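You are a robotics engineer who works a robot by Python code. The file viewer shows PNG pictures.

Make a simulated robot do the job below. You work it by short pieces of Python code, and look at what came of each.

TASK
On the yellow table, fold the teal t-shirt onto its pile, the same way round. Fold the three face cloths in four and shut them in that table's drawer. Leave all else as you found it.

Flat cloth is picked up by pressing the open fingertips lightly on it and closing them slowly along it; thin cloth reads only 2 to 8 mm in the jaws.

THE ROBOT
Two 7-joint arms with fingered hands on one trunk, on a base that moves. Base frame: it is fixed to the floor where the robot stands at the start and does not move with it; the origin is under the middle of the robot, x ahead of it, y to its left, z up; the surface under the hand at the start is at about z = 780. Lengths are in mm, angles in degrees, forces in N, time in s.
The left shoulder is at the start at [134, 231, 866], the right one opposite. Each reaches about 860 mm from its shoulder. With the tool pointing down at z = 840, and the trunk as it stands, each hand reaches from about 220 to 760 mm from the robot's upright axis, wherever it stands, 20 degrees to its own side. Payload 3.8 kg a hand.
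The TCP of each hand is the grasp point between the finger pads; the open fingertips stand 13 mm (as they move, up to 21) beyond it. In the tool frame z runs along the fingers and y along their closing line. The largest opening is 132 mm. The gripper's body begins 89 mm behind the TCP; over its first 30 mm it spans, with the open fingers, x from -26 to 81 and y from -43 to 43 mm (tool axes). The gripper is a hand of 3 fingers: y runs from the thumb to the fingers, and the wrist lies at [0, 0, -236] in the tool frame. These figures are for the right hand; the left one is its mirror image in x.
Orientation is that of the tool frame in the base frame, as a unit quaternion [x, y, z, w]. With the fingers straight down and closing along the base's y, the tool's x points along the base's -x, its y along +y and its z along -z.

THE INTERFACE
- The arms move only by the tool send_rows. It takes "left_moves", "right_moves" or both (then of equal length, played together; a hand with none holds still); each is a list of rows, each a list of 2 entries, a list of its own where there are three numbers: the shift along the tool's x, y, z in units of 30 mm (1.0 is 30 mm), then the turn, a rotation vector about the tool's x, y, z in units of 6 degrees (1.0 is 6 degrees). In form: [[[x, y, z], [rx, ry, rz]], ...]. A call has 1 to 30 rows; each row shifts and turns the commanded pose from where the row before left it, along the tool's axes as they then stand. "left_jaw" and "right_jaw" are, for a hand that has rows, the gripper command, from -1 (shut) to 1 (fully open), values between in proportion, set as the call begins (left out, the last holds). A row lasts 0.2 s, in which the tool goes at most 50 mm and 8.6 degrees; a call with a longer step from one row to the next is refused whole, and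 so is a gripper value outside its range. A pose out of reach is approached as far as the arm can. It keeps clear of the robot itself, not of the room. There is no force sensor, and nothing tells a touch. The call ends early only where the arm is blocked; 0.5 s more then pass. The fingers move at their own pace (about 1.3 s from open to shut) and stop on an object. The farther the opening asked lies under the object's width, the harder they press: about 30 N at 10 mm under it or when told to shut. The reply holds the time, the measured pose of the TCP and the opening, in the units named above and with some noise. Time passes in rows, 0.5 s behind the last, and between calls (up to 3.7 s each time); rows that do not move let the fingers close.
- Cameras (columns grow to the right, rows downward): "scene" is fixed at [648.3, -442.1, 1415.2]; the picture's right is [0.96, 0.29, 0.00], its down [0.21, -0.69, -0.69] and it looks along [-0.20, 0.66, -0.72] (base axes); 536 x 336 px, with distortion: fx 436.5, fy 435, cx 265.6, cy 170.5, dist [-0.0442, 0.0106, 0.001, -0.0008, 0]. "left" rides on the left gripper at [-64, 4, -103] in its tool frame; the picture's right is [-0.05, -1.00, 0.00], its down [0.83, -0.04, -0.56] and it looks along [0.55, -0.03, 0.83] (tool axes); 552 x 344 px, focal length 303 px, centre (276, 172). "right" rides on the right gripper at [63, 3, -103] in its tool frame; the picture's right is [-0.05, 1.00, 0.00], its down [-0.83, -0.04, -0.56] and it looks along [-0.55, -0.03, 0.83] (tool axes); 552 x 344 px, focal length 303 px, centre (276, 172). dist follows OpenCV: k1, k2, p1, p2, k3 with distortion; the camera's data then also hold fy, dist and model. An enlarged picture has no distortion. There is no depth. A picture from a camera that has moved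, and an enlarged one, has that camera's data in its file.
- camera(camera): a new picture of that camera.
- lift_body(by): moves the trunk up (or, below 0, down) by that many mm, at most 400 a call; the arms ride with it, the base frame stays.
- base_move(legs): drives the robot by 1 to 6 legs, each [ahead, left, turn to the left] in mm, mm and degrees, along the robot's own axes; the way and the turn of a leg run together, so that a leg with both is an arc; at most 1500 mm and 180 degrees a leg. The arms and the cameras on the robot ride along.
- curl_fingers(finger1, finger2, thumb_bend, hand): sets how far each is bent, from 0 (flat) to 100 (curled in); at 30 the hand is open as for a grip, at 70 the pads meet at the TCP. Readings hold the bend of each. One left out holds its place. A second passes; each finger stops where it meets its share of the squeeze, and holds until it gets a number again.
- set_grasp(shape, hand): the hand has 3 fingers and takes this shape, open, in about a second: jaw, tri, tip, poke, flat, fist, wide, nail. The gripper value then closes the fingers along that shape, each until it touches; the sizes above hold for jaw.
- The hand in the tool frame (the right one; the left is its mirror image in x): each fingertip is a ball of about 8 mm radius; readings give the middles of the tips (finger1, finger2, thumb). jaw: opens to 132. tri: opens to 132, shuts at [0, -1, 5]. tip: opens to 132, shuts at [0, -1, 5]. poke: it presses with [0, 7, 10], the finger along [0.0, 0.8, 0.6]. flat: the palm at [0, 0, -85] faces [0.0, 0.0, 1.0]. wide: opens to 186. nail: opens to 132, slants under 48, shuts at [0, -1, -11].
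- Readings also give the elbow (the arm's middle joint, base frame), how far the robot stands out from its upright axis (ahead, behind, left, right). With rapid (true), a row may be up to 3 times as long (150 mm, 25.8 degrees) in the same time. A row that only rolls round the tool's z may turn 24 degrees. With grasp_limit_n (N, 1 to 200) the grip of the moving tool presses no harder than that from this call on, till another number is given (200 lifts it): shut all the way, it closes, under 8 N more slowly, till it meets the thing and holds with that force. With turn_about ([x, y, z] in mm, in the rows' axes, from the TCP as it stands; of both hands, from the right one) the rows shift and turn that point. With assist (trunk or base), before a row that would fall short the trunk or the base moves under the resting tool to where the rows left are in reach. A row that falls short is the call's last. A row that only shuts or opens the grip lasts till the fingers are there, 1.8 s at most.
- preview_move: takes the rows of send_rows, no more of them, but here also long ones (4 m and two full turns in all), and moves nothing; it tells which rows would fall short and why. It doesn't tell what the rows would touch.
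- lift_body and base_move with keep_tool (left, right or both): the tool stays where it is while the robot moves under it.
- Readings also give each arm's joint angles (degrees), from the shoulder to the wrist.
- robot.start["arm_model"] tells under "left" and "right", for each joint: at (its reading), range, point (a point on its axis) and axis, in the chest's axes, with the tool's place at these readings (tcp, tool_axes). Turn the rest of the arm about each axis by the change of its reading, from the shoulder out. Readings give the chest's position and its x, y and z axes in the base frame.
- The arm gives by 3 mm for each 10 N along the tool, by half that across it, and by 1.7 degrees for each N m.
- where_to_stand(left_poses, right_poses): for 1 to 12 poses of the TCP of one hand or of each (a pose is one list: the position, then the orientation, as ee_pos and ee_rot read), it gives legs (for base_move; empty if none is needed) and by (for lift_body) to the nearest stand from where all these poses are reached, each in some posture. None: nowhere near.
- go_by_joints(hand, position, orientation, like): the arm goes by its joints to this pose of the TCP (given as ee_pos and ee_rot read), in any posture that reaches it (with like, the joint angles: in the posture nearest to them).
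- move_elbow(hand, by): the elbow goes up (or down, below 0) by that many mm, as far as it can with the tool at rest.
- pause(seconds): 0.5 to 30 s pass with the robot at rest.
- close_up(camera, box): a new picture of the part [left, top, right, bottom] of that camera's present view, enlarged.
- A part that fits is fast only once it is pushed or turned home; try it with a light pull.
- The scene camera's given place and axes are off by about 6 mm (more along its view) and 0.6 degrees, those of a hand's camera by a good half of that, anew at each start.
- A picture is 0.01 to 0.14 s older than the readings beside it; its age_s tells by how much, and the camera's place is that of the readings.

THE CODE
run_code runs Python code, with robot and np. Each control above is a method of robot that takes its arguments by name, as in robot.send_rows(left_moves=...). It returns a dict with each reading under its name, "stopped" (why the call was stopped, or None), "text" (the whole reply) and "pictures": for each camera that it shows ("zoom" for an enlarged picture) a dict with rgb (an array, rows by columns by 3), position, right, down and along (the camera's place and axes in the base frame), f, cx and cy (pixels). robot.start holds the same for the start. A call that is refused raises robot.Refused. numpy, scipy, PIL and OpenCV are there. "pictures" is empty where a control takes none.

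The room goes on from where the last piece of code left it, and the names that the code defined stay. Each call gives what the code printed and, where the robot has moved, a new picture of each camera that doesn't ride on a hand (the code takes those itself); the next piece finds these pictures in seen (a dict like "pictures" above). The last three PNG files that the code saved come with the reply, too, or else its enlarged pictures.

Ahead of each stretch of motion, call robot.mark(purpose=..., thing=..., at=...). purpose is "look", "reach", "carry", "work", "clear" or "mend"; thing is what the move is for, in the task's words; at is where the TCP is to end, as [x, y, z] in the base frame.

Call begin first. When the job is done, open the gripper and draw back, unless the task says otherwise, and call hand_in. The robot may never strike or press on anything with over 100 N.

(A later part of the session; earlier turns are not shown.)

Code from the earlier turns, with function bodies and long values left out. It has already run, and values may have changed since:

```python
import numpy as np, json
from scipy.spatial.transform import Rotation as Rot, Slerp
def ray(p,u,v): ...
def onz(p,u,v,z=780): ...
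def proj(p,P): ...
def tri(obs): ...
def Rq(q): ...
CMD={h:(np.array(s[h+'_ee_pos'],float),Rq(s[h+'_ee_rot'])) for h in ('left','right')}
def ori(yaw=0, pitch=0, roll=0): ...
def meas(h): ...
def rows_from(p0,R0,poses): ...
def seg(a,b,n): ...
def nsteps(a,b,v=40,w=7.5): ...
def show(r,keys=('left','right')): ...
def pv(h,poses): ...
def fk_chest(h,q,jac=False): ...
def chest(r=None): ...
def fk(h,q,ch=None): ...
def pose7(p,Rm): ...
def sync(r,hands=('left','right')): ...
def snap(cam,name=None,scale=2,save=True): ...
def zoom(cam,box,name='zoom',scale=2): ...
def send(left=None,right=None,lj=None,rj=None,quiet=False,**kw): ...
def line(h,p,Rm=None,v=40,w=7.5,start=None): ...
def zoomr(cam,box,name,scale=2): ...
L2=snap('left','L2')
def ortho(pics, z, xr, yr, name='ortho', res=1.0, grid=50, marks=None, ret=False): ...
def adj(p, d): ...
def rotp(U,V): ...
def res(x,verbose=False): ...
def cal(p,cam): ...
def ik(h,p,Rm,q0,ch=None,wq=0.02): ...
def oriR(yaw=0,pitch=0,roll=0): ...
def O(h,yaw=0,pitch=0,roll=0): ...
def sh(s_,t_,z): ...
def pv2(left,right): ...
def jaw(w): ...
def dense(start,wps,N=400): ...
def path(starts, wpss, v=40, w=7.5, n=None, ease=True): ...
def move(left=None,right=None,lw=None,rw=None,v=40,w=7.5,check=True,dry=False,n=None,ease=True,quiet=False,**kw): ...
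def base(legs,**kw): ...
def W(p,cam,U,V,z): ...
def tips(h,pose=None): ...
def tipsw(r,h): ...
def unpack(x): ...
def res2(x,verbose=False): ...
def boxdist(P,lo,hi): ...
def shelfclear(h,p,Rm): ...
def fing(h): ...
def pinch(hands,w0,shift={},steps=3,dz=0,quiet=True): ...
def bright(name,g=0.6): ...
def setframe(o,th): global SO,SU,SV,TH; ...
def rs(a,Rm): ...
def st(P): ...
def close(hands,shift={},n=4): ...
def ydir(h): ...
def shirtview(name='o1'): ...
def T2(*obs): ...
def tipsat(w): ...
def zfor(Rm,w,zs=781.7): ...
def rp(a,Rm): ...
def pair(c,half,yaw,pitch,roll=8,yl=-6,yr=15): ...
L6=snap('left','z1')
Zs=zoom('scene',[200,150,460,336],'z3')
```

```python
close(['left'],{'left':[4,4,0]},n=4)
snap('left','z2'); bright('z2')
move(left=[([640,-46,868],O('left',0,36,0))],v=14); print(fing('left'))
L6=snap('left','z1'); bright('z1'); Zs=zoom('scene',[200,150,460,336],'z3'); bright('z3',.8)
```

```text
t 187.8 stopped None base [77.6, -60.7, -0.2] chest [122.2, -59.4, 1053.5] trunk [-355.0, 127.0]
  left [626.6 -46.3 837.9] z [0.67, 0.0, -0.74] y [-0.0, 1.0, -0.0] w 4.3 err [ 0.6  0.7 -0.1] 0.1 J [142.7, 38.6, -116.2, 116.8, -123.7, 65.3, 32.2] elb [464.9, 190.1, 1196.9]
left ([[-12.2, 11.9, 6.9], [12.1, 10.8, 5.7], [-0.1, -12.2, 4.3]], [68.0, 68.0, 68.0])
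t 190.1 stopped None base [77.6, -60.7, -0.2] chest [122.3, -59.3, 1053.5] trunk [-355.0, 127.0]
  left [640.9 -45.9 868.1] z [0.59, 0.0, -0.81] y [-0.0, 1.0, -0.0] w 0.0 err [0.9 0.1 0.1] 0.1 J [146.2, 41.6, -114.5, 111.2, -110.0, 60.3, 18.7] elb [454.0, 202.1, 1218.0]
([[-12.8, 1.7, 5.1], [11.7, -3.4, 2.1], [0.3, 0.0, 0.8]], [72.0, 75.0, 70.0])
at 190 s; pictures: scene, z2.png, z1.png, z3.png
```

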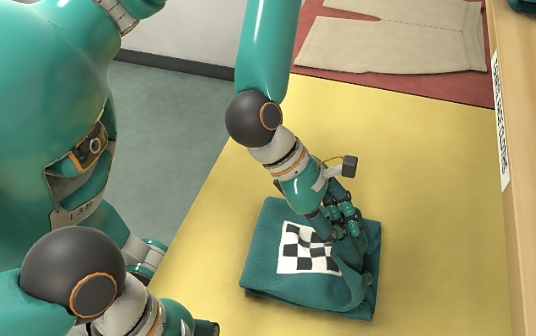

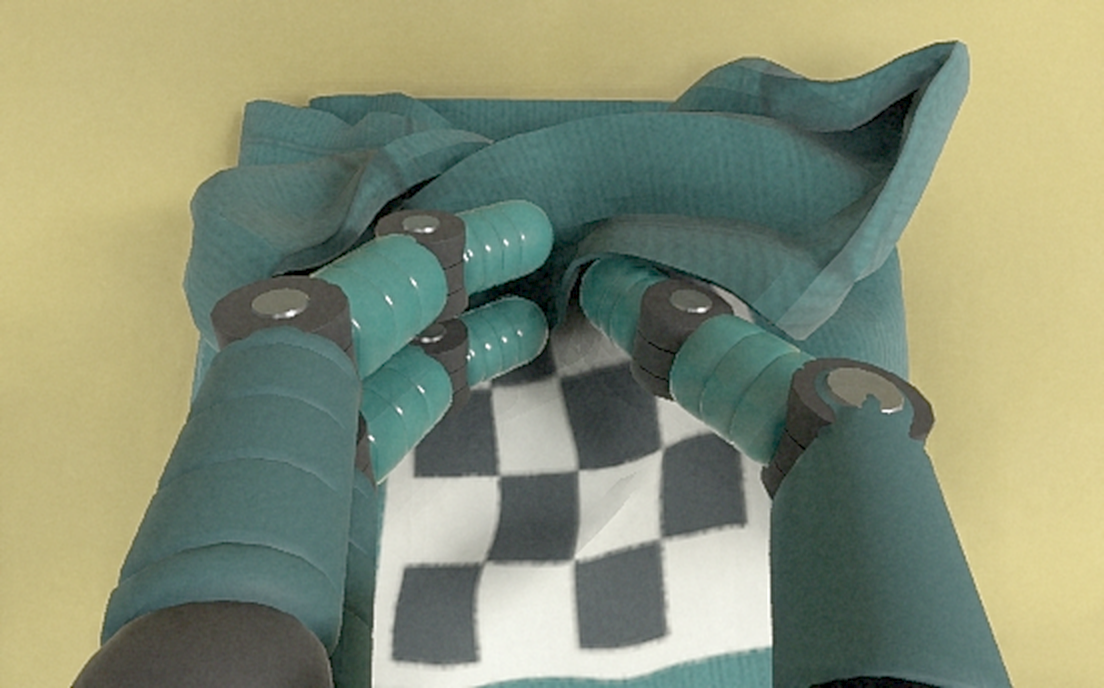

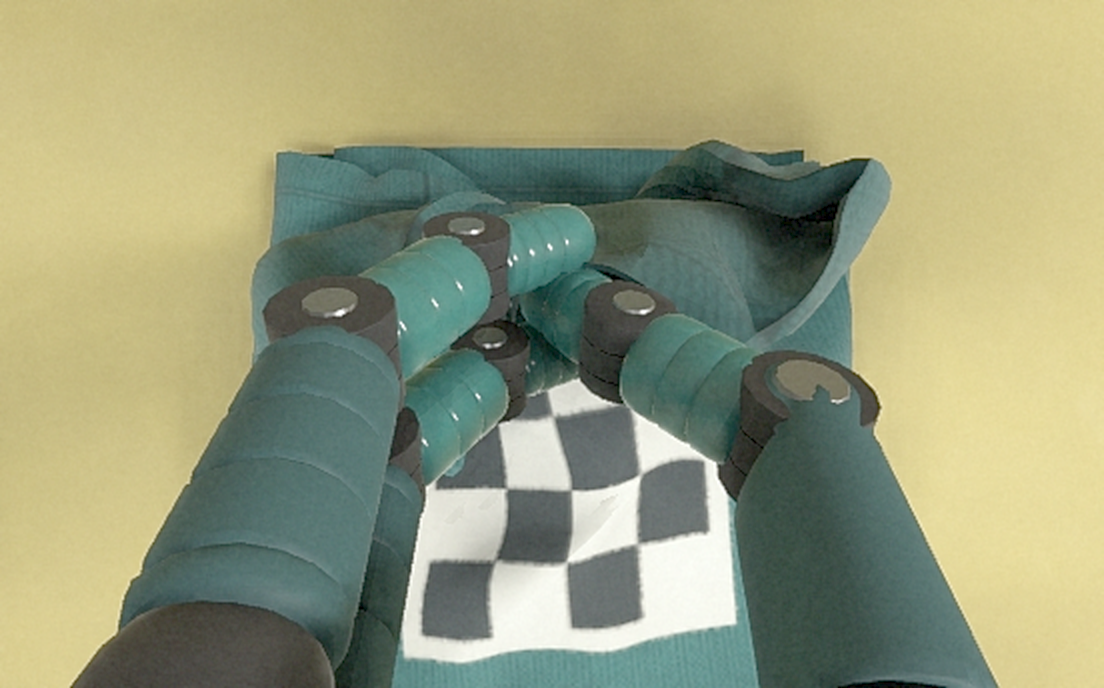

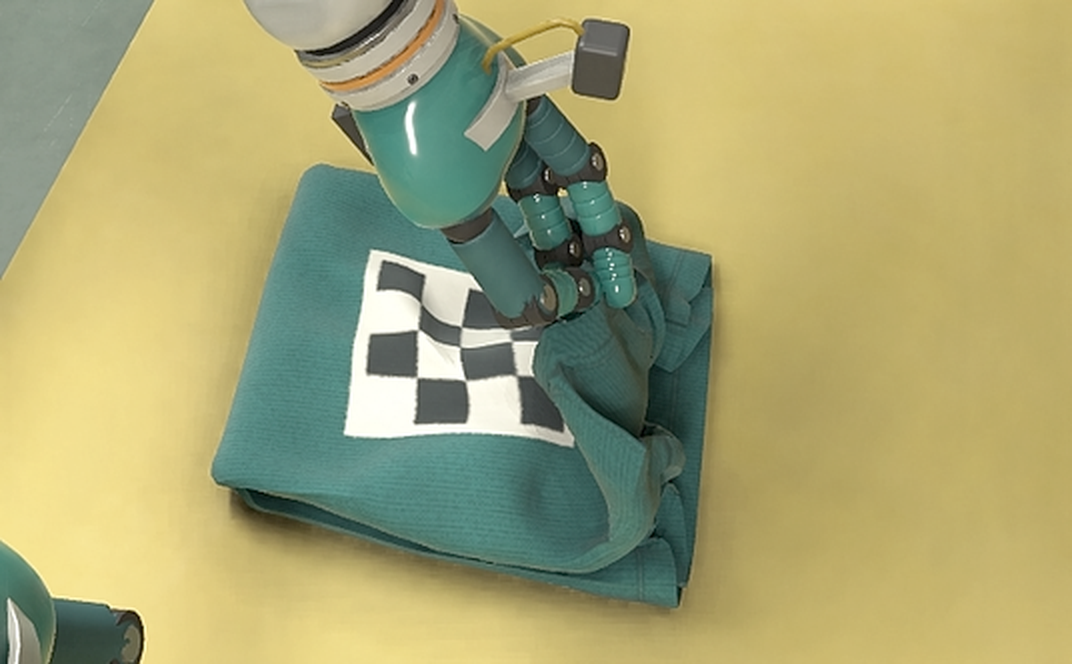

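```python
print(W(Zs,'scene',574,445,815),W(Zs,'scene',346,435,815))
move(left=[([668,-45,878],O('left',0,24,0)),([700,-44,858],O('left',0,12,0)),([714,-44,832],O('left',0,2,0))],v=16); print(fing('left'))
L6=snap('left','z1'); bright('z1'); Zs=zoom('scene',[200,150,460,336],'z3'); bright('z3',.8)
```

```text
[652.3 -83.4 815. ] [ 555.1 -108.   815. ]
t 192.4 stopped None base [77.6, -60.7, -0.2] chest [122.2, -59.4, 1053.5] trunk [-355.0, 127.0]
  left [714.9 -44.1 831.3] z [0.03, -0.0, -1.0] y [0.0, 1.0, -0.0] w 0.0 err [ 0.9 -0.1 -0.7] 0.4 J [129.1, 29.7, -102.2, 53.8, -66.1, 76.4, -42.7] elb [488.0, 152.9, 1119.2]
([[-12.8, 1.7, 5.1], [12.0, -4.4, 1.6], [-0.9, 1.0, 0.4]], [72.0, 75.0, 71.0])
at 193 s; pictures: scene, z1.png, z3.png
```

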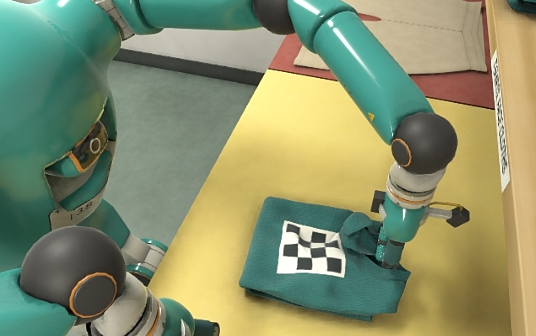

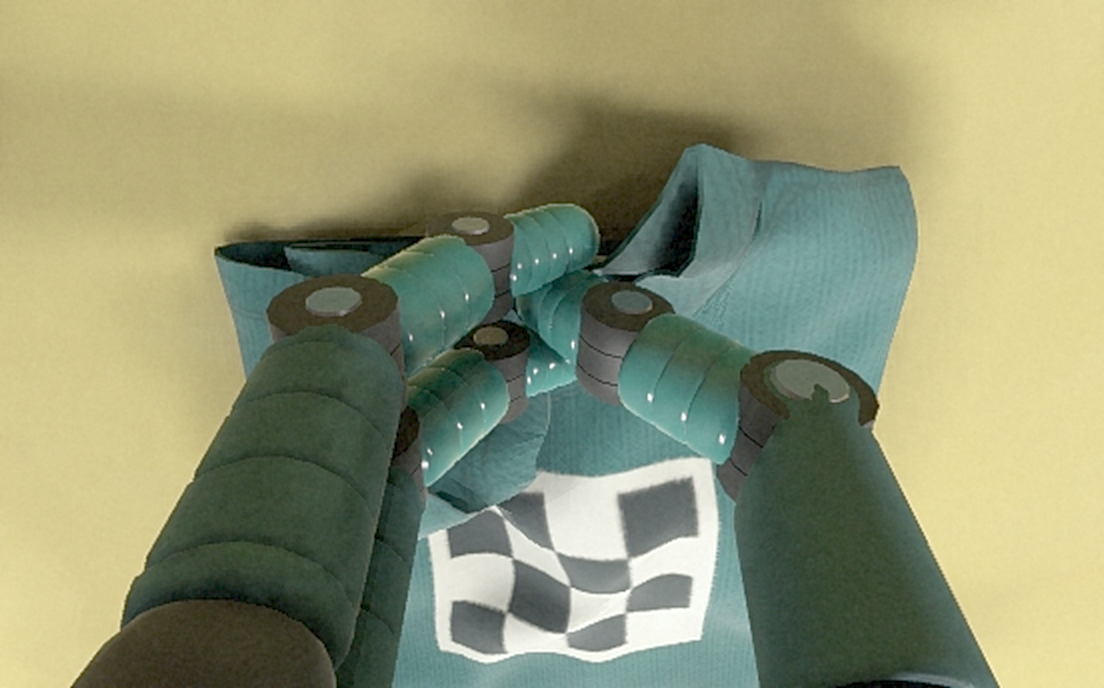

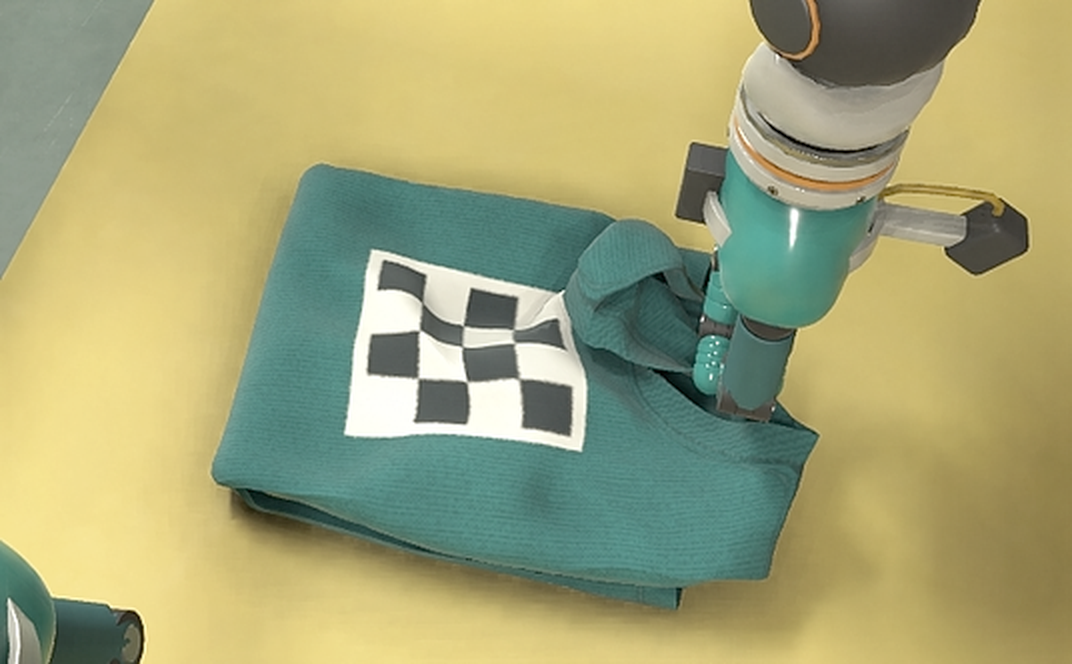

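```python
p,Rm=CMD['left']
send(left=[(p+[8,0,0],Rm),(p+[12,2,2],O('left',0,6,0)),(p+[10,8,22],O('left',0,13,0)),(p+[-10,20,48],O('left',0,20,0)),(p+[-45,35,55],O('left',0,27,0))],lj=jaw(26))
L6=snap('left','z1'); bright('z1'); Zs=zoom('scene',[220,150,460,336],'z3'); bright('z3',.8)
```

```text
t 194.3 stopped None base [77.6, -60.7, -0.2] chest [122.1, -59.4, 1053.7] trunk [-355.0, 127.0]
  left [670.   -8.8 887.4] z [0.46, -0.01, -0.89] y [0.0, 1.0, -0.01] w 26.5 err [1.  0.2 0.4] 0.4 J [145.9, 48.4, -113.8, 102.6, -93.4, 57.2, -3.9] elb [447.0, 239.9, 1219.9]
at 194 s; pictures: scene, z1.png, z3.png
```

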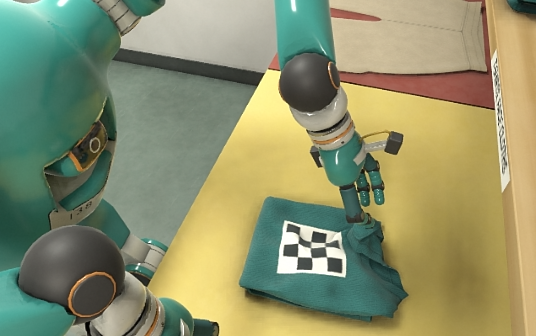

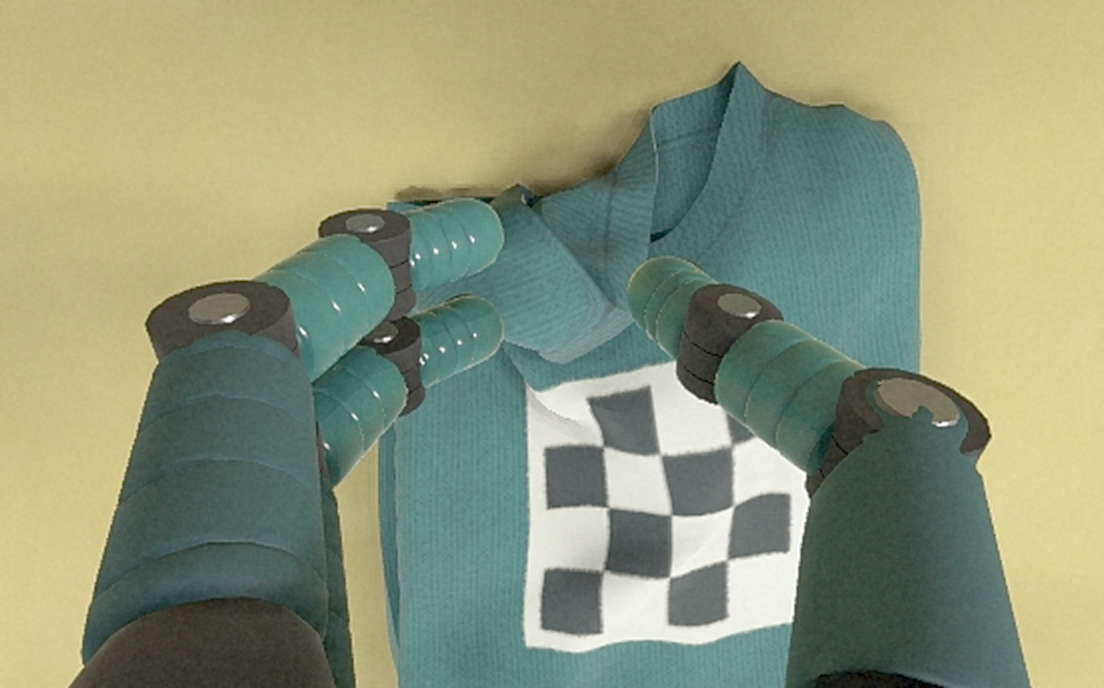

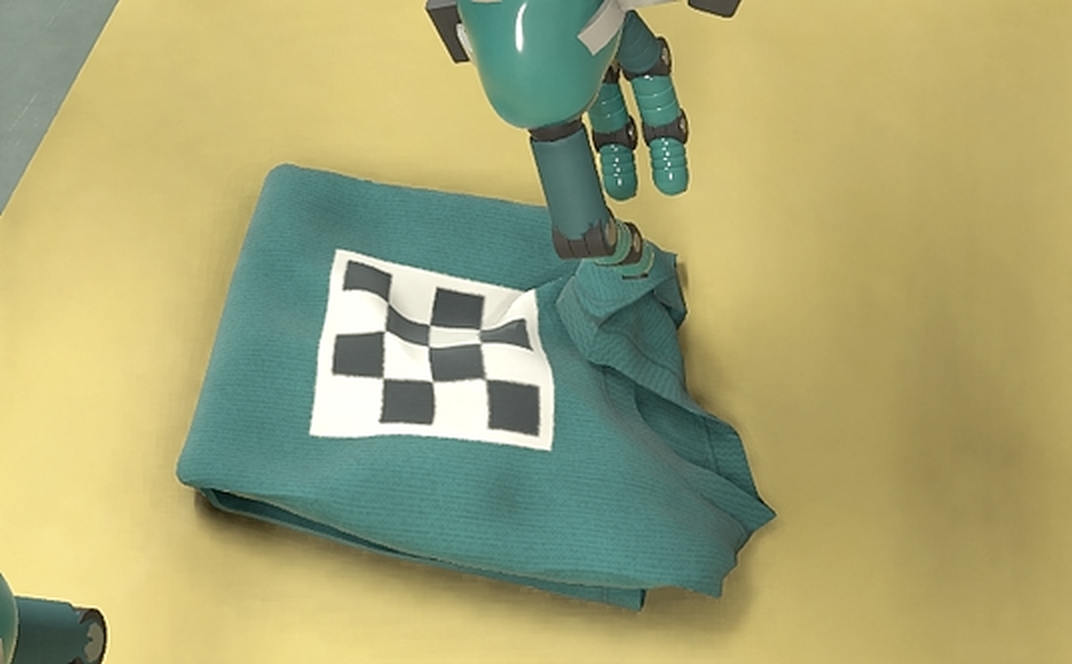

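```python
Zl=zoom('left',[220,75,350,205],'z1'); bright('z1',.6); Zs=zoom('scene',[335,205,405,270],'z3'); bright('z3',.6)
```

```text
at 194 s; pictures: z1.png, z3.png
```

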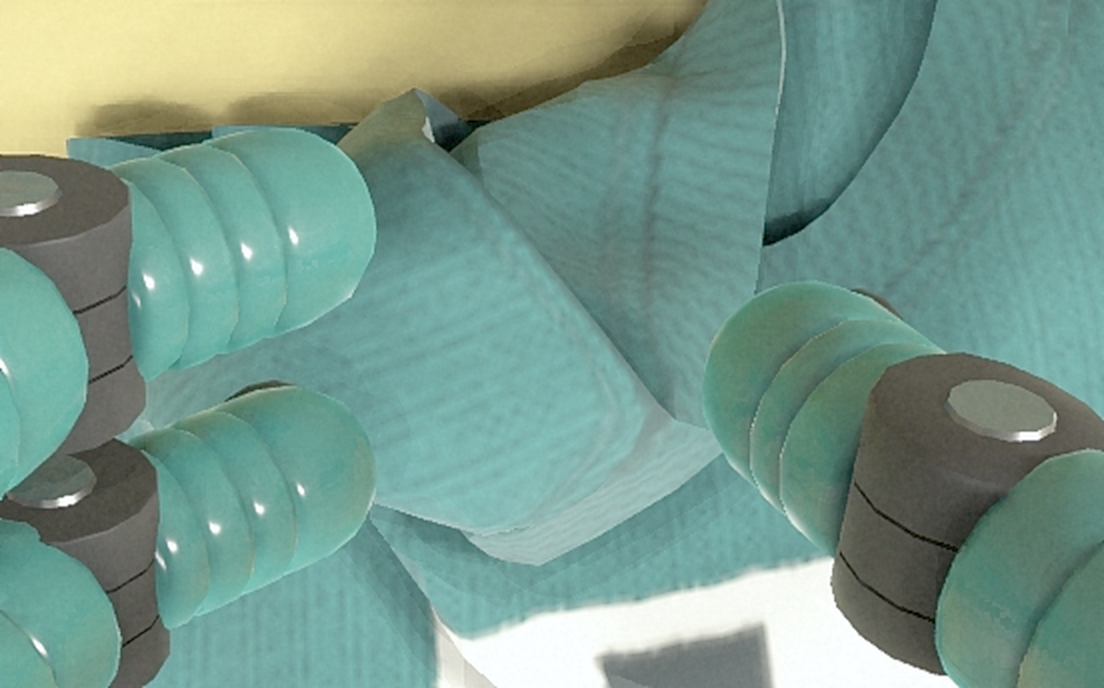

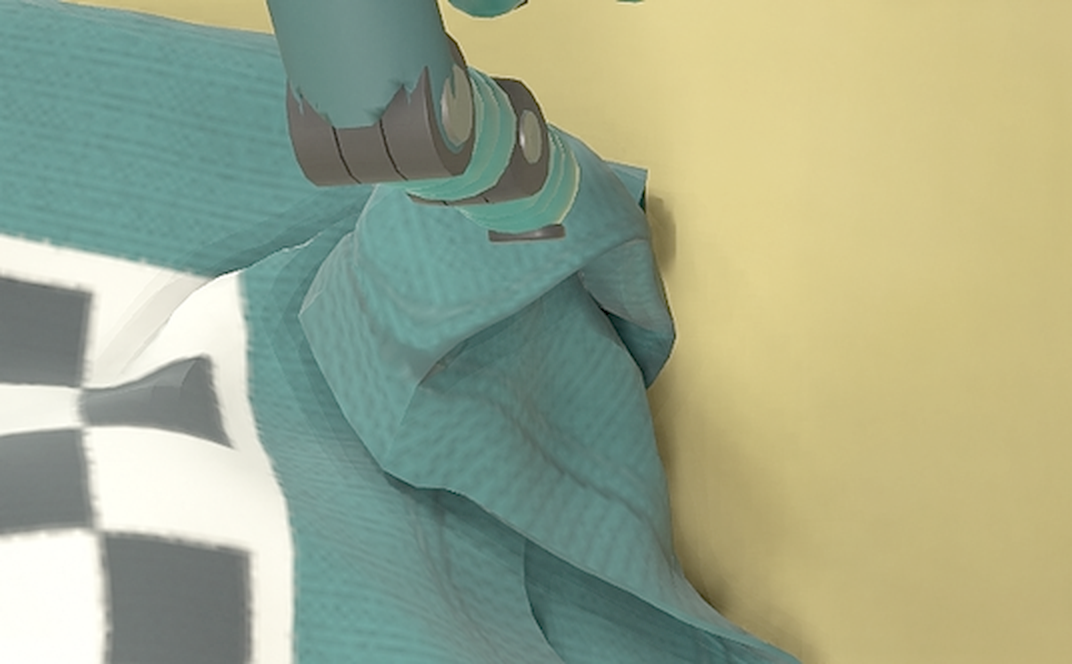

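```python
for n,a,b in (('a',(540,563),(300,315)),('b',(670,415),(420,385)),('c',(480,533),(355,235)),('d',(465,638),(241,272)),('e',(455,150),(580,272))):
    X,e=T2((Zl,'left',*a),(Zs,'scene',*b)); print(n,X,np.round(e,1))
for U,V,z in ((738,62,805),(915,170,805),(390,203,790),(380,480,795),(400,680,795),(920,370,800)): print(W(L6,'left',U,V,z))
```

```text
a [647.  -12.  821.6] [0. 0.]
b [666.8 -25.8 830.1] [0.5 0.5]
c [652.5  -4.4 835.9] [0.1 0.1]
d [636.3  -3.3 817.3] [0.1 0.1]
e [691.5   0.4 834.4] [3.2 3.2]
[748.3 -64.9 805. ]
[ 716.7 -128.8  805. ]
[697.6  53.1 790. ]
[595.1  53.8 795. ]
[514.   44.8 795. ]
[ 647.1 -142.6  800. ]
at 194 s; pictures: none, as the robot has not moved
```

```python
robot.mark(purpose='mend',thing="the t-shirt's left shoulder",at=[660,-12,831])
Oe=O('left',-38,8,12)
move(left=[([658,-14,858],O('left',-24,15,8)),([659,-13,831],Oe)],lw=38,v=16)
snap('left','z2'); bright('z2')
close(['left'],{'left':[2,2,0]},n=4)
move(left=[([678,0,862],O('left',-32,6,6))],v=14); print(fing('left'))
L6=snap('left','z1'); bright('z1'); Zs=zoom('scene',[220,150,460,336],'z3'); bright('z3',.8)
```

```text
t 196.2 stopped None base [77.6, -60.7, -0.2] chest [122.3, -59.6, 1053.1] trunk [-355.0, 127.0]
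  left [659.4 -12.6 830.4] z [0.23, 0.08, -0.97] y [0.58, 0.79, 0.21] w 37.4 err [ 0.4  0.4 -0.6] 0.3 J [138.4, 41.2, -111.6, 89.8, -80.4, 63.8, -53.6] elb [471.1, 206.9, 1178.2]
t 197.5 stopped None base [77.6, -60.7, -0.2] chest [122.3, -59.5, 1053.1] trunk [-355.0, 127.0]
  left [661.7 -10.6 830.8] z [0.23, 0.08, -0.97] y [0.58, 0.79, 0.21] w 4.7 err [ 0.7  0.4 -0.2] 0.2 J [138.3, 41.4, -111.6, 89.5, -80.4, 63.9, -53.9] elb [470.9, 209.2, 1178.1]
left ([[-11.3, 10.2, 5.5], [13.0, 12.1, 6.2], [-0.5, -11.2, 3.9]], [68.0, 68.0, 69.0])
t 198.8 stopped None base [77.6, -60.7, -0.2] chest [122.3, -59.4, 1053.1] trunk [-355.0, 127.0]
  left [678.4   0.1 861.6] z [0.14, 0.03, -0.99] y [0.52, 0.85, 0.1] w 0.0 err [ 0.4  0.1 -0.4] 0.1 J [137.4, 43.6, -107.6, 81.3, -71.7, 69.0, -60.8] elb [470.0, 221.0, 1176.9]
([[-10.8, 2.7, 5.1], [11.4, 4.6, 6.5], [0.0, -3.9, 4.5]], [72.0, 71.0, 70.0])
at 199 s; pictures: scene, z2.png, z1.png, z3.png
```

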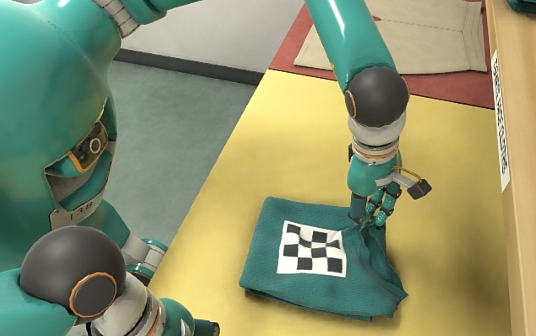

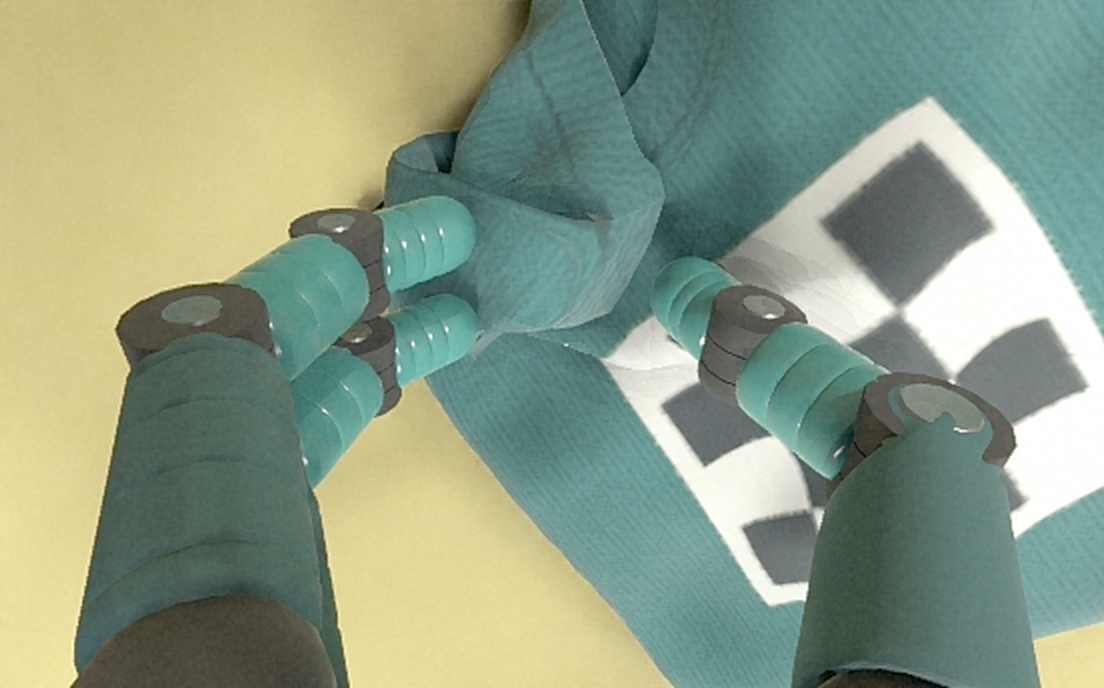

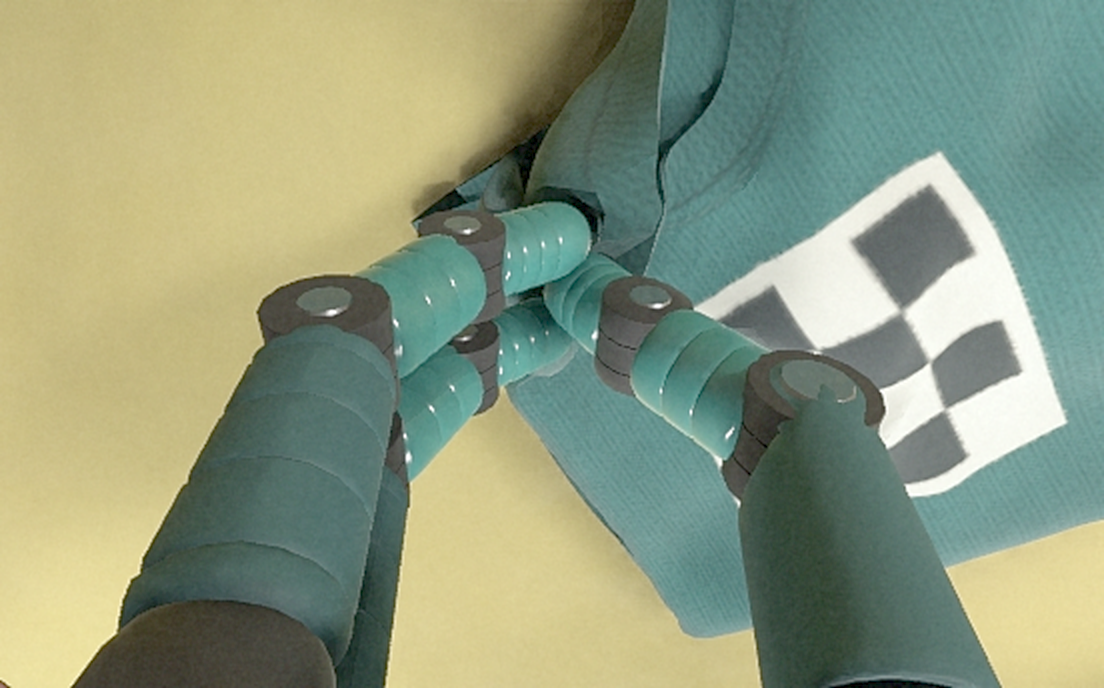

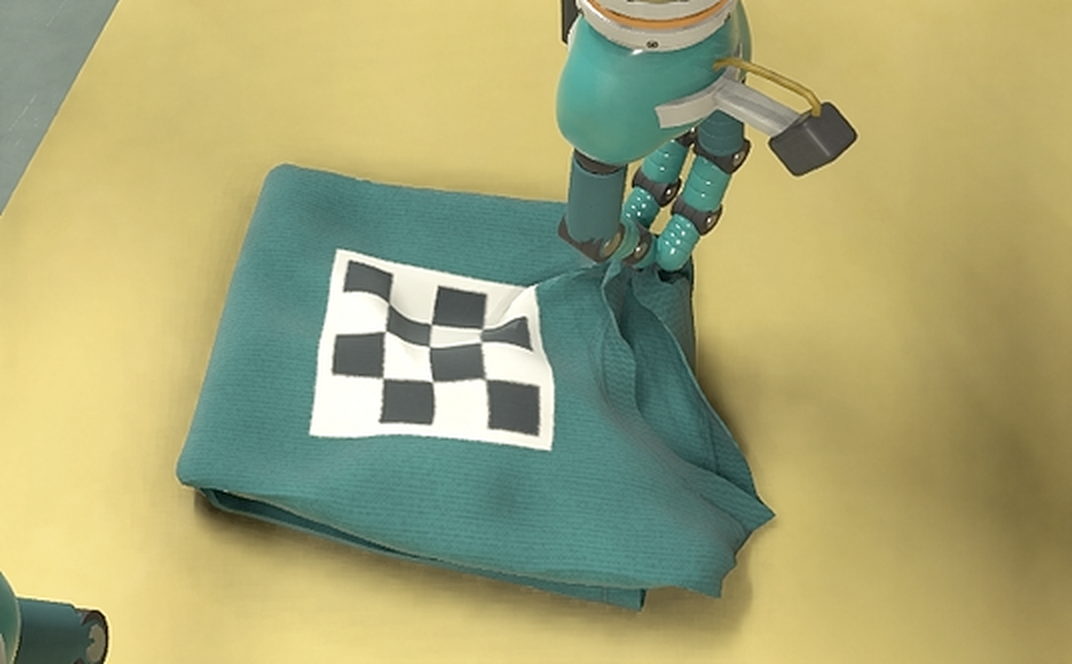

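```python
move(left=[([702,22,852],O('left',-26,0,-4)),([717,38,822],O('left',-22,-4,-14))],v=15); print(fing('left'))
snap('left','z2'); bright('z2')
p,Rm=CMD['left']
move(left=[(p+[5,4,1],Rm),(p+[8,14,14],O('left',-20,2,-13)),(p+[-25,25,50],O('left',-12,16,-10))],lw=26,v=16)
L6=snap('left','z1'); bright('z1'); Zs=zoom('scene',[220,150,460,336],'z3'); bright('z3',.8)
```

```text
t 200.5 stopped None base [77.6, -60.7, -0.2] chest [122.3, -59.6, 1053.1] trunk [-355.0, 127.0]
  left [717.7  37.9 821.9] z [-0.15, -0.2, -0.97] y [0.35, 0.9, -0.24] w 0.0 err [ 0.7 -0.1 -0.1] 0.3 J [122.4, 40.0, -99.2, 48.5, -54.3, 80.7, -82.2] elb [489.0, 219.2, 1096.0]
([[-10.8, 2.7, 5.1], [11.4, 4.6, 6.5], [0.0, -3.9, 4.5]], [72.0, 71.0, 70.0])
t 202.1 stopped None base [77.6, -60.7, -0.2] chest [122.4, -59.4, 1052.5] trunk [-355.0, 127.0]
  left [692.7  63.5 871.6] z [0.23, -0.23, -0.95] y [0.25, 0.95, -0.17] w 25.7 err [ 0.7  0.5 -0.4] 0.2 J [135.2, 62.5, -107.7, 92.0, -70.7, 54.1, -51.8] elb [436.0, 321.9, 1173.8]
at 202 s; pictures: scene, z2.png, z1.png, z3.png
```

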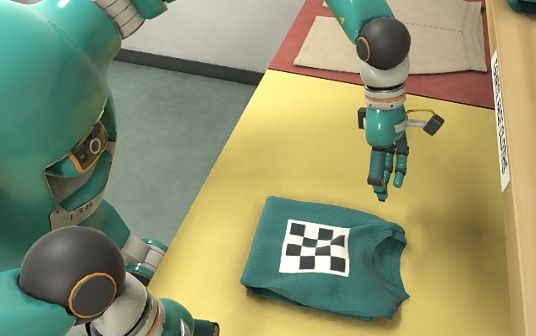

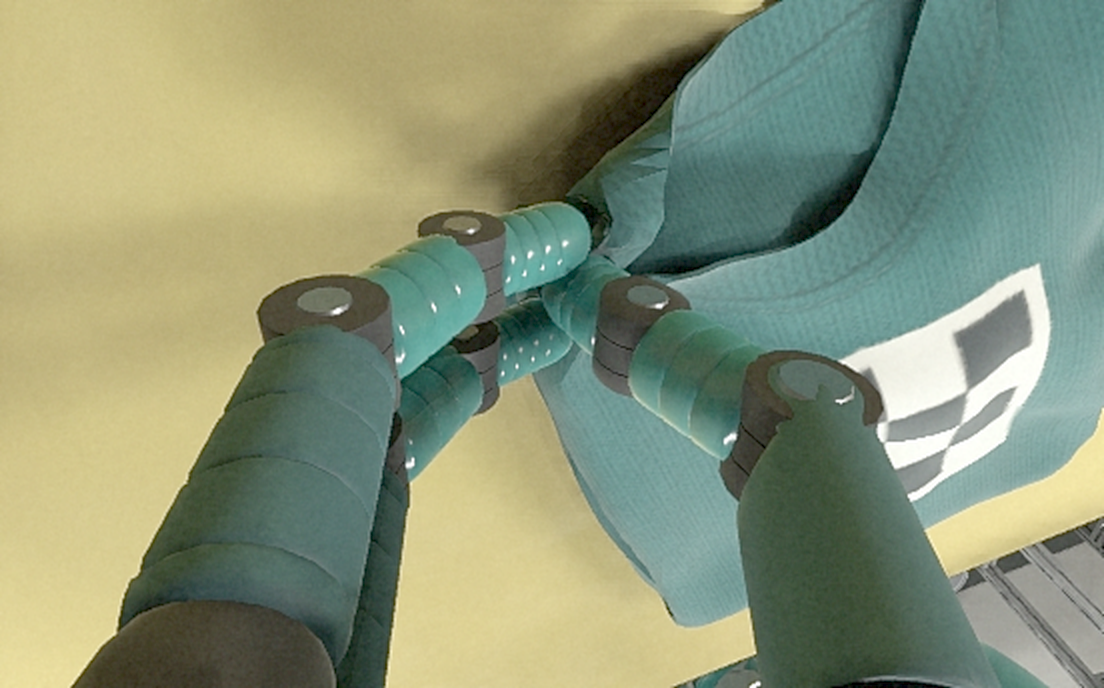

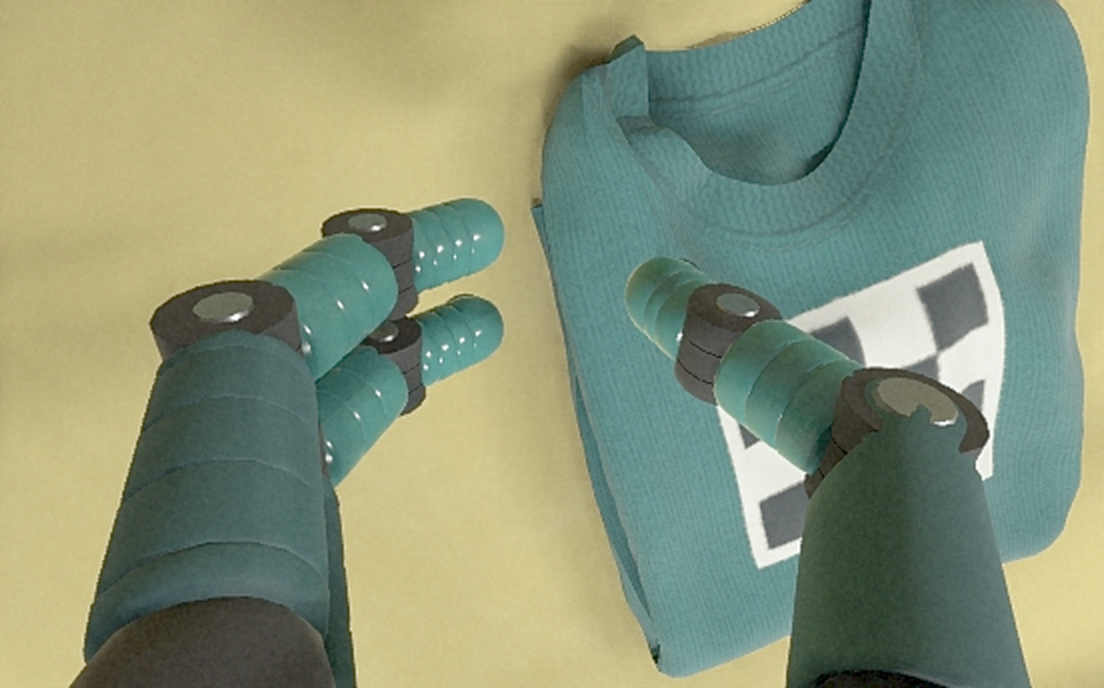

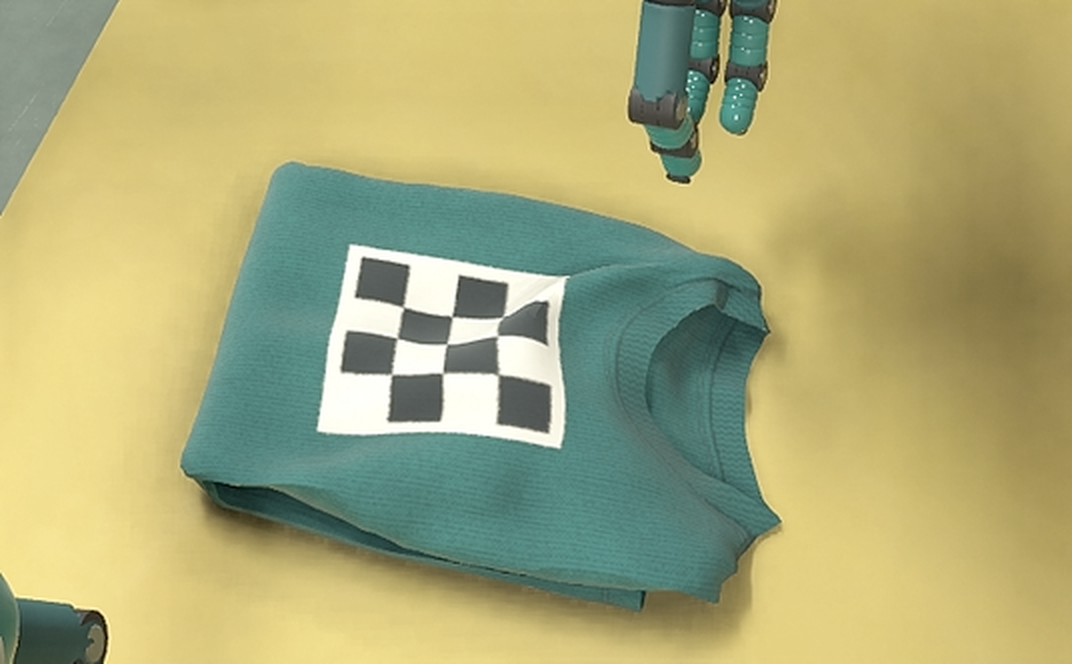

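```python
for U,V,z in ((533,207,788),(573,400,788),(660,672,795),(543,160,805)): print('L',W(L6,'left',U,V,z))
for U,V,z in ((643,610,785),(440,562,788),(182,465,805),(292,162,805),(781,522,800),(768,332,800),(718,602,800)): print('S',W(Zs,'scene',U,V,z))
def ppl(c,half,pitch,roll=14,yaw=0):
    c=np.array(c,float); Rz=Rot.from_euler('z',yaw,degrees=True); v=Rz.apply([0,1,0])
    return (c+v*half,Rz*O('left',0,pitch,-roll)),(c-v*half,Rz*O('right',0,pitch,roll))
PP=[ppl([805,316,1360],78,70),ppl([900,316,1310],78,60),ppl([975,316,1190],78,48)]
print(robot.where_to_stand(left_poses=[pose7(*a[0]) for a in PP],right_poses=[pose7(*a[1]) for a in PP])['text'])
PP=[ppl([805,316,1360],78,70),ppl([900,316,1310],78,60),ppl([990,316,1190],78,35)]
print(robot.where_to_stand(left_poses=[pose7(*a[0]) for a in PP],right_poses=[pose7(*a[1]) for a in PP])['text'])
ortho([cal(L2,'left')],1160,(760,1100),(100,500),'o2',res=0.5)
```

```text
L [702.9  57.  788. ]
L [629.8  57.6 788. ]
L [492.1  46.  795. ]
L [718.1  53.  805. ]
S [ 709.5 -130.3  785. ]
S [ 622.1 -136.   788. ]
S [ 503.3 -133.4  805. ]
S [500.1  48.5 805. ]
S [759.7 -80.7 800. ]
S [746.4  17.4 800. ]
S [ 737.3 -125.2  800. ]
legs: [[225.0, 150.0, 0.0], [0.0, 0.0, 15.0]]
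by: 100.0
legs: None
by: None
at 202 s; pictures: scene, o2.png
```

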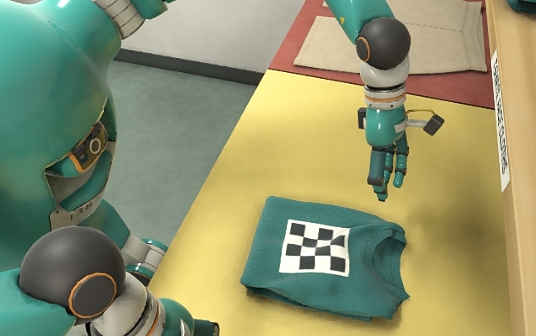

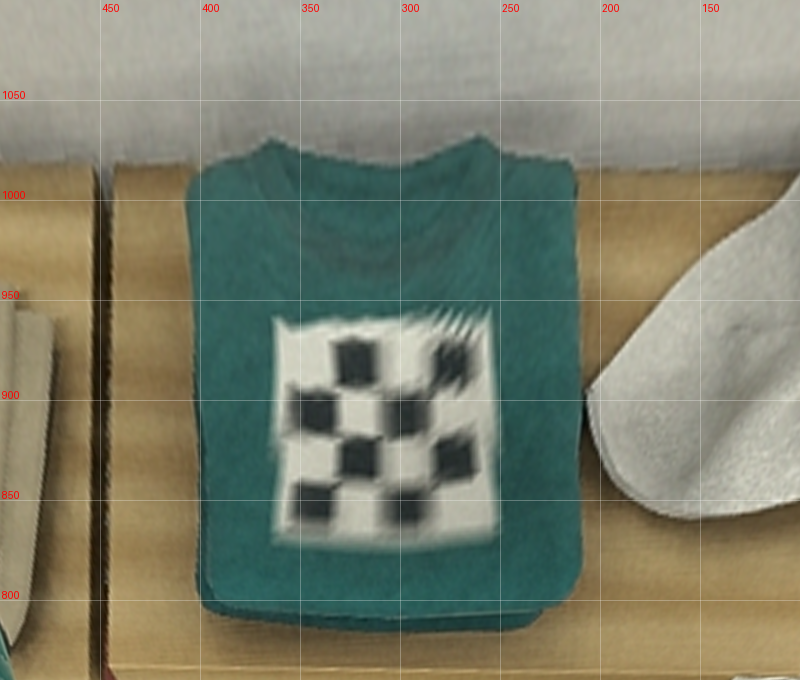

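```python
def chest_at(bx,by,z,head=0):
    bow=np.interp(z,[853.7,1049.3,1180],[41.3,29.0,21.0]); cx=np.interp(z,[853.7,1049.3,1180],[87,44,12])
    Rz=Rot.from_euler('z',head,degrees=True)
    return np.array([bx,by,0])+Rz.apply([cx,0,z]),(Rz*Rot.from_euler('y',bow,degrees=True)).as_matrix()
for bx,z in ((200,1180),(250,1180),(250,1130)):
    ch=chest_at(bx,312,z); q=[130,60,-80,100,-100,70,-20]; print(bx,z)
    for c,pit in (([700,312,1360],70),([805,312,1360],70),([900,312,1310],62),([975,312,1190],52),([990,312,1190],35)):
        a=ppl(c,78,pit)[0]; q,e=ik('left',a[0],a[1],q,ch); print('  ',c,pit,q,round(e,1),fk('left',q,ch)[2][3])
```

```text
200 1180
   [700, 312, 1360] 70 [ 141.6   73.5  -70.7  123.9 -113.2   76.2   -9.1] 0.0 [ 447.9  737.1 1375. ]
   [805, 312, 1360] 70 [ 135.9   67.5  -74.6  105.7 -118.    65.3  -19.3] 0.0 [ 481.   714.1 1358.4]
   [900, 312, 1310] 62 [ 129.8   57.8  -76.3   83.4 -111.4   57.8  -33. ] 0.0 [ 520.9  673.3 1333.4]
   [975, 312, 1190] 52 [ 120.1   46.2  -76.8   61.8 -104.2   51.8  -46.7] 0.0 [ 560.2  625.3 1277.2]
   [990, 312, 1190] 35 [126.9  24.  -72.6  11.  -84.3  67.8 -79.3] 9.4 [ 563.6  495.3 1287.6]
250 1180
   [700, 312, 1360] 70 [ 145.4   75.   -68.1  130.8 -108.6   81.3   -4.4] 0.0 [ 483.4  741.5 1385.4]
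   [805, 312, 1360] 70 [ 138.3   70.8  -73.   115.1 -116.5   70.5  -14.3] 0.0 [ 514.6  727.4 1365.8]
   [900, 312, 1310] 62 [ 131.5   63.2  -76.1   96.  -112.8   62.   -25.4] 0.0 [ 553.   697.7 1341.5]
   [975, 312, 1190] 52 [ 121.3   54.1  -78.9   79.4 -108.6   54.2  -34.4] 0.0 [ 593.1  664.6 1290.1]
   [990, 312, 1190] 35 [123.2  41.1 -71.9  48.9 -90.7  70.  -57.4] 0.0 [ 613.   593.9 1290.2]
250 1130
   [700, 312, 1360] 70 [ 153.3   73.9  -65.6  123.5 -102.6   84.7  -10.5] 0.0 [ 490.1  732.4 1348.7]
   [805, 312, 1360] 70 [ 146.    69.9  -70.4  109.1 -110.5   74.2  -20.3] 0.0 [ 522.2  717.8 1330.4]
   [900, 312, 1310] 62 [ 138.8   62.8  -73.4   91.5 -107.9   66.8  -30.6] 0.0 [ 560.4  688.9 1307.3]
   [975, 312, 1190] 52 [ 128.3   55.3  -76.3   78.1 -105.    59.6  -37.8] 0.0 [ 599.5  662.  1258.3]
   [990, 312, 1190] 35 [131.   41.2 -70.6  45.4 -89.9  75.2 -59.1] 0.0 [ 618.4  584.1 1263.5]
at 202 s; pictures: none, as the robot has not moved
```

```python
robot.mark(purpose='reach',thing='the folded t-shirt',at=[672,-39,802])
OL=O('left',0,7,-14); ORr=O('right',0,7,14)
move(left=[([680,50,862],O('left',-6,12,-12)),([672,36,848],OL)],right=[([620,-200,885],O('right',2,13,8)),([672,-112,848],ORr)],lw=50,rw=50,v=34)
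L6=snap('left','z1'); bright('z1'); R6=snap('right','z2'); bright('z2'); print(zfor(OL,50),OL.apply(tipsat(50)),ORr.apply(tipsat(50)))
```

```text
t 204.3 stopped None base [77.6, -60.7, -0.2] chest [121.7, -59.4, 1054.6] trunk [-355.0, 127.0]
  left [672.5  36.6 847.9] z [0.12, -0.24, -0.96] y [0.03, 0.97, -0.24] w 49.5 err [ 0.5  0.6 -0.1] 0.1 J [132.7, 58.1, -107.5, 89.6, -65.3, 55.3, -40.0] elb [448.9, 303.1, 1165.0]
  right [ 671.1 -111.8  848.1] z [0.12, 0.24, -0.96] y [0.03, -0.97, -0.24] w 50.3 err [-0.9  0.2  0.1] 0.1 J [113.9, 51.8, -76.0, 86.7, -84.9, 73.1, -31.1] elb [469.1, -412.0, 1081.0]
803.9016638998905 [[-10.3  30.8 -14.2]
 [ 13.5  30.8 -11.3]
 [ -0.5 -33.1   3.8]] [[ 13.5 -30.8 -11.3]
 [-10.3 -30.8 -14.2]
 [ -0.5  33.1   3.8]]
at 204 s; pictures: scene, z1.png, z2.png
```

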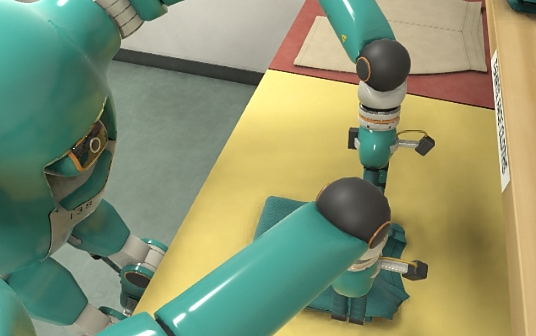

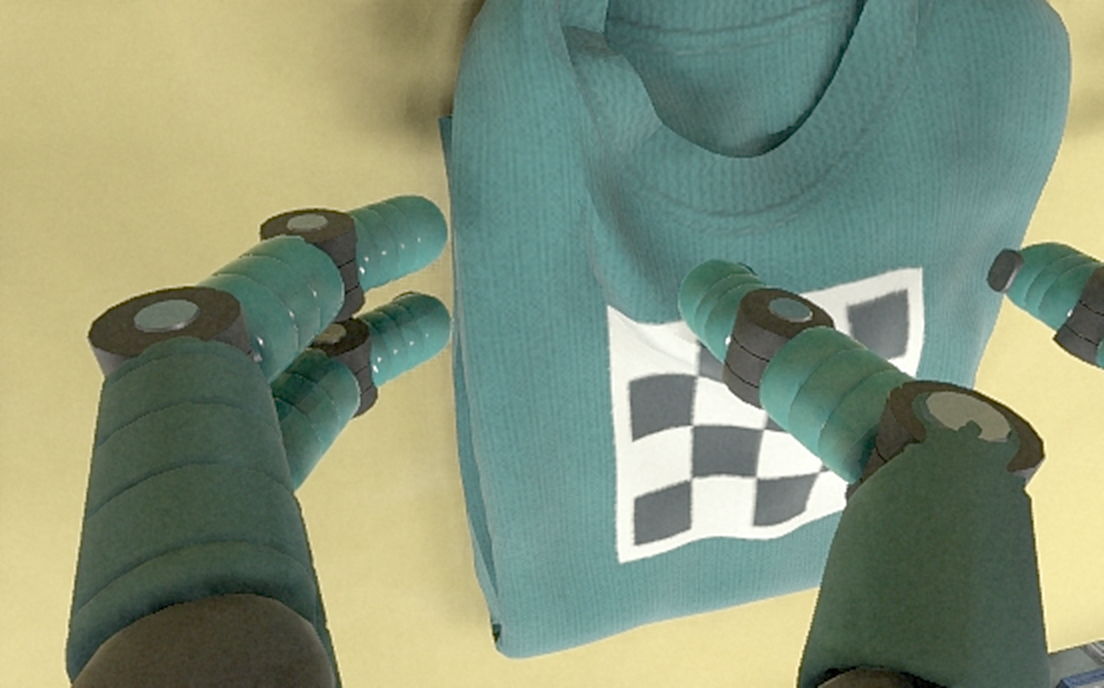

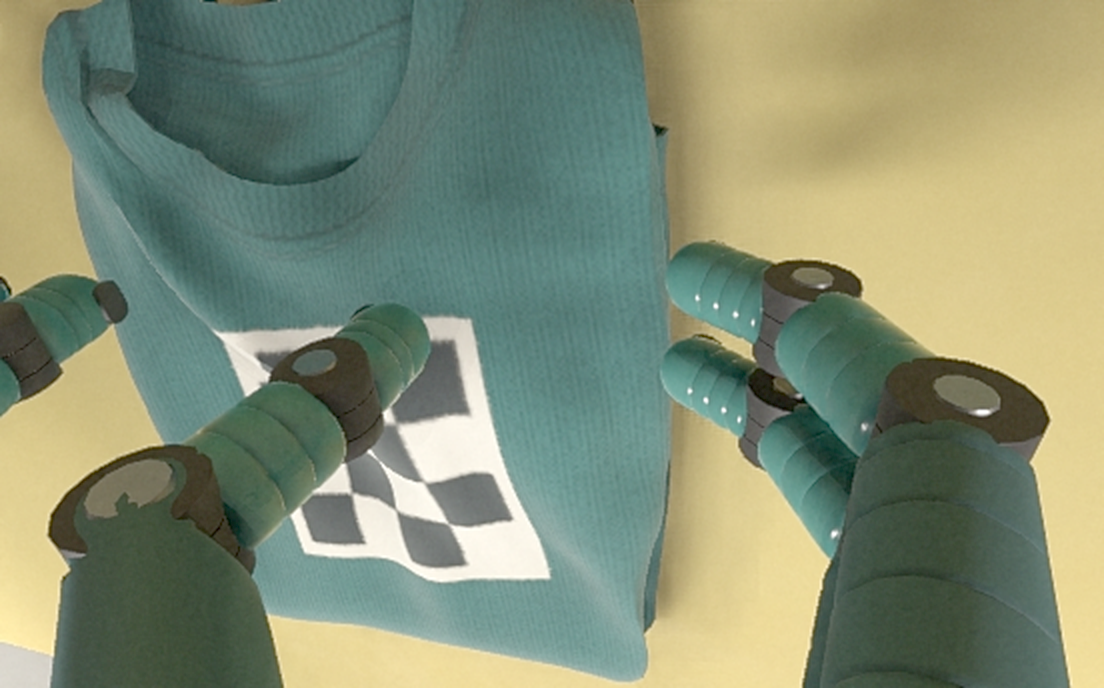

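```python
a=W(L6,'left',441,119,789); b=W(L6,'left',452,250,792); c=W(R6,'right',667,130,789); d_=W(R6,'right',668,250,790); print(a,b,c,d_)
gl=np.array([675,(a[1]+b[1])/2+9-30.8,803.0]); gr=np.array([677,(c[1]+d_[1])/2-9+30.8,803.0]); print(gl,gr)
move([(gl,OL)],[(gr,ORr)],v=15)
L6=snap('left','z1'); bright('z1'); R6=snap('right','z2'); bright('z2')
```

```text
[702.1  57.2 789. ] [666.7  56.3 792. ] [ 705.5 -131.   789. ] [ 673.  -133.5  790. ]
[675.   34.9 803. ] [ 677.  -110.5  803. ]
t 205.6 stopped None base [77.6, -60.7, -0.2] chest [121.7, -59.5, 1054.7] trunk [-355.0, 127.0]
  left [675.9  35.4 802.8] z [0.12, -0.24, -0.96] y [0.03, 0.97, -0.24] w 49.5 err [ 0.9  0.5 -0.2] 0.2 J [128.1, 55.9, -108.2, 88.4, -68.2, 51.0, -39.7] elb [459.1, 297.0, 1141.1]
  right [ 676.6 -110.   803.6] z [0.12, 0.24, -0.96] y [0.03, -0.97, -0.24] w 50.3 err [-0.4  0.5  0.6] 0.1 J [110.1, 49.7, -77.4, 84.8, -87.9, 69.3, -32.1] elb [472.1, -407.1, 1057.1]
at 206 s; pictures: scene, z1.png, z2.png
```

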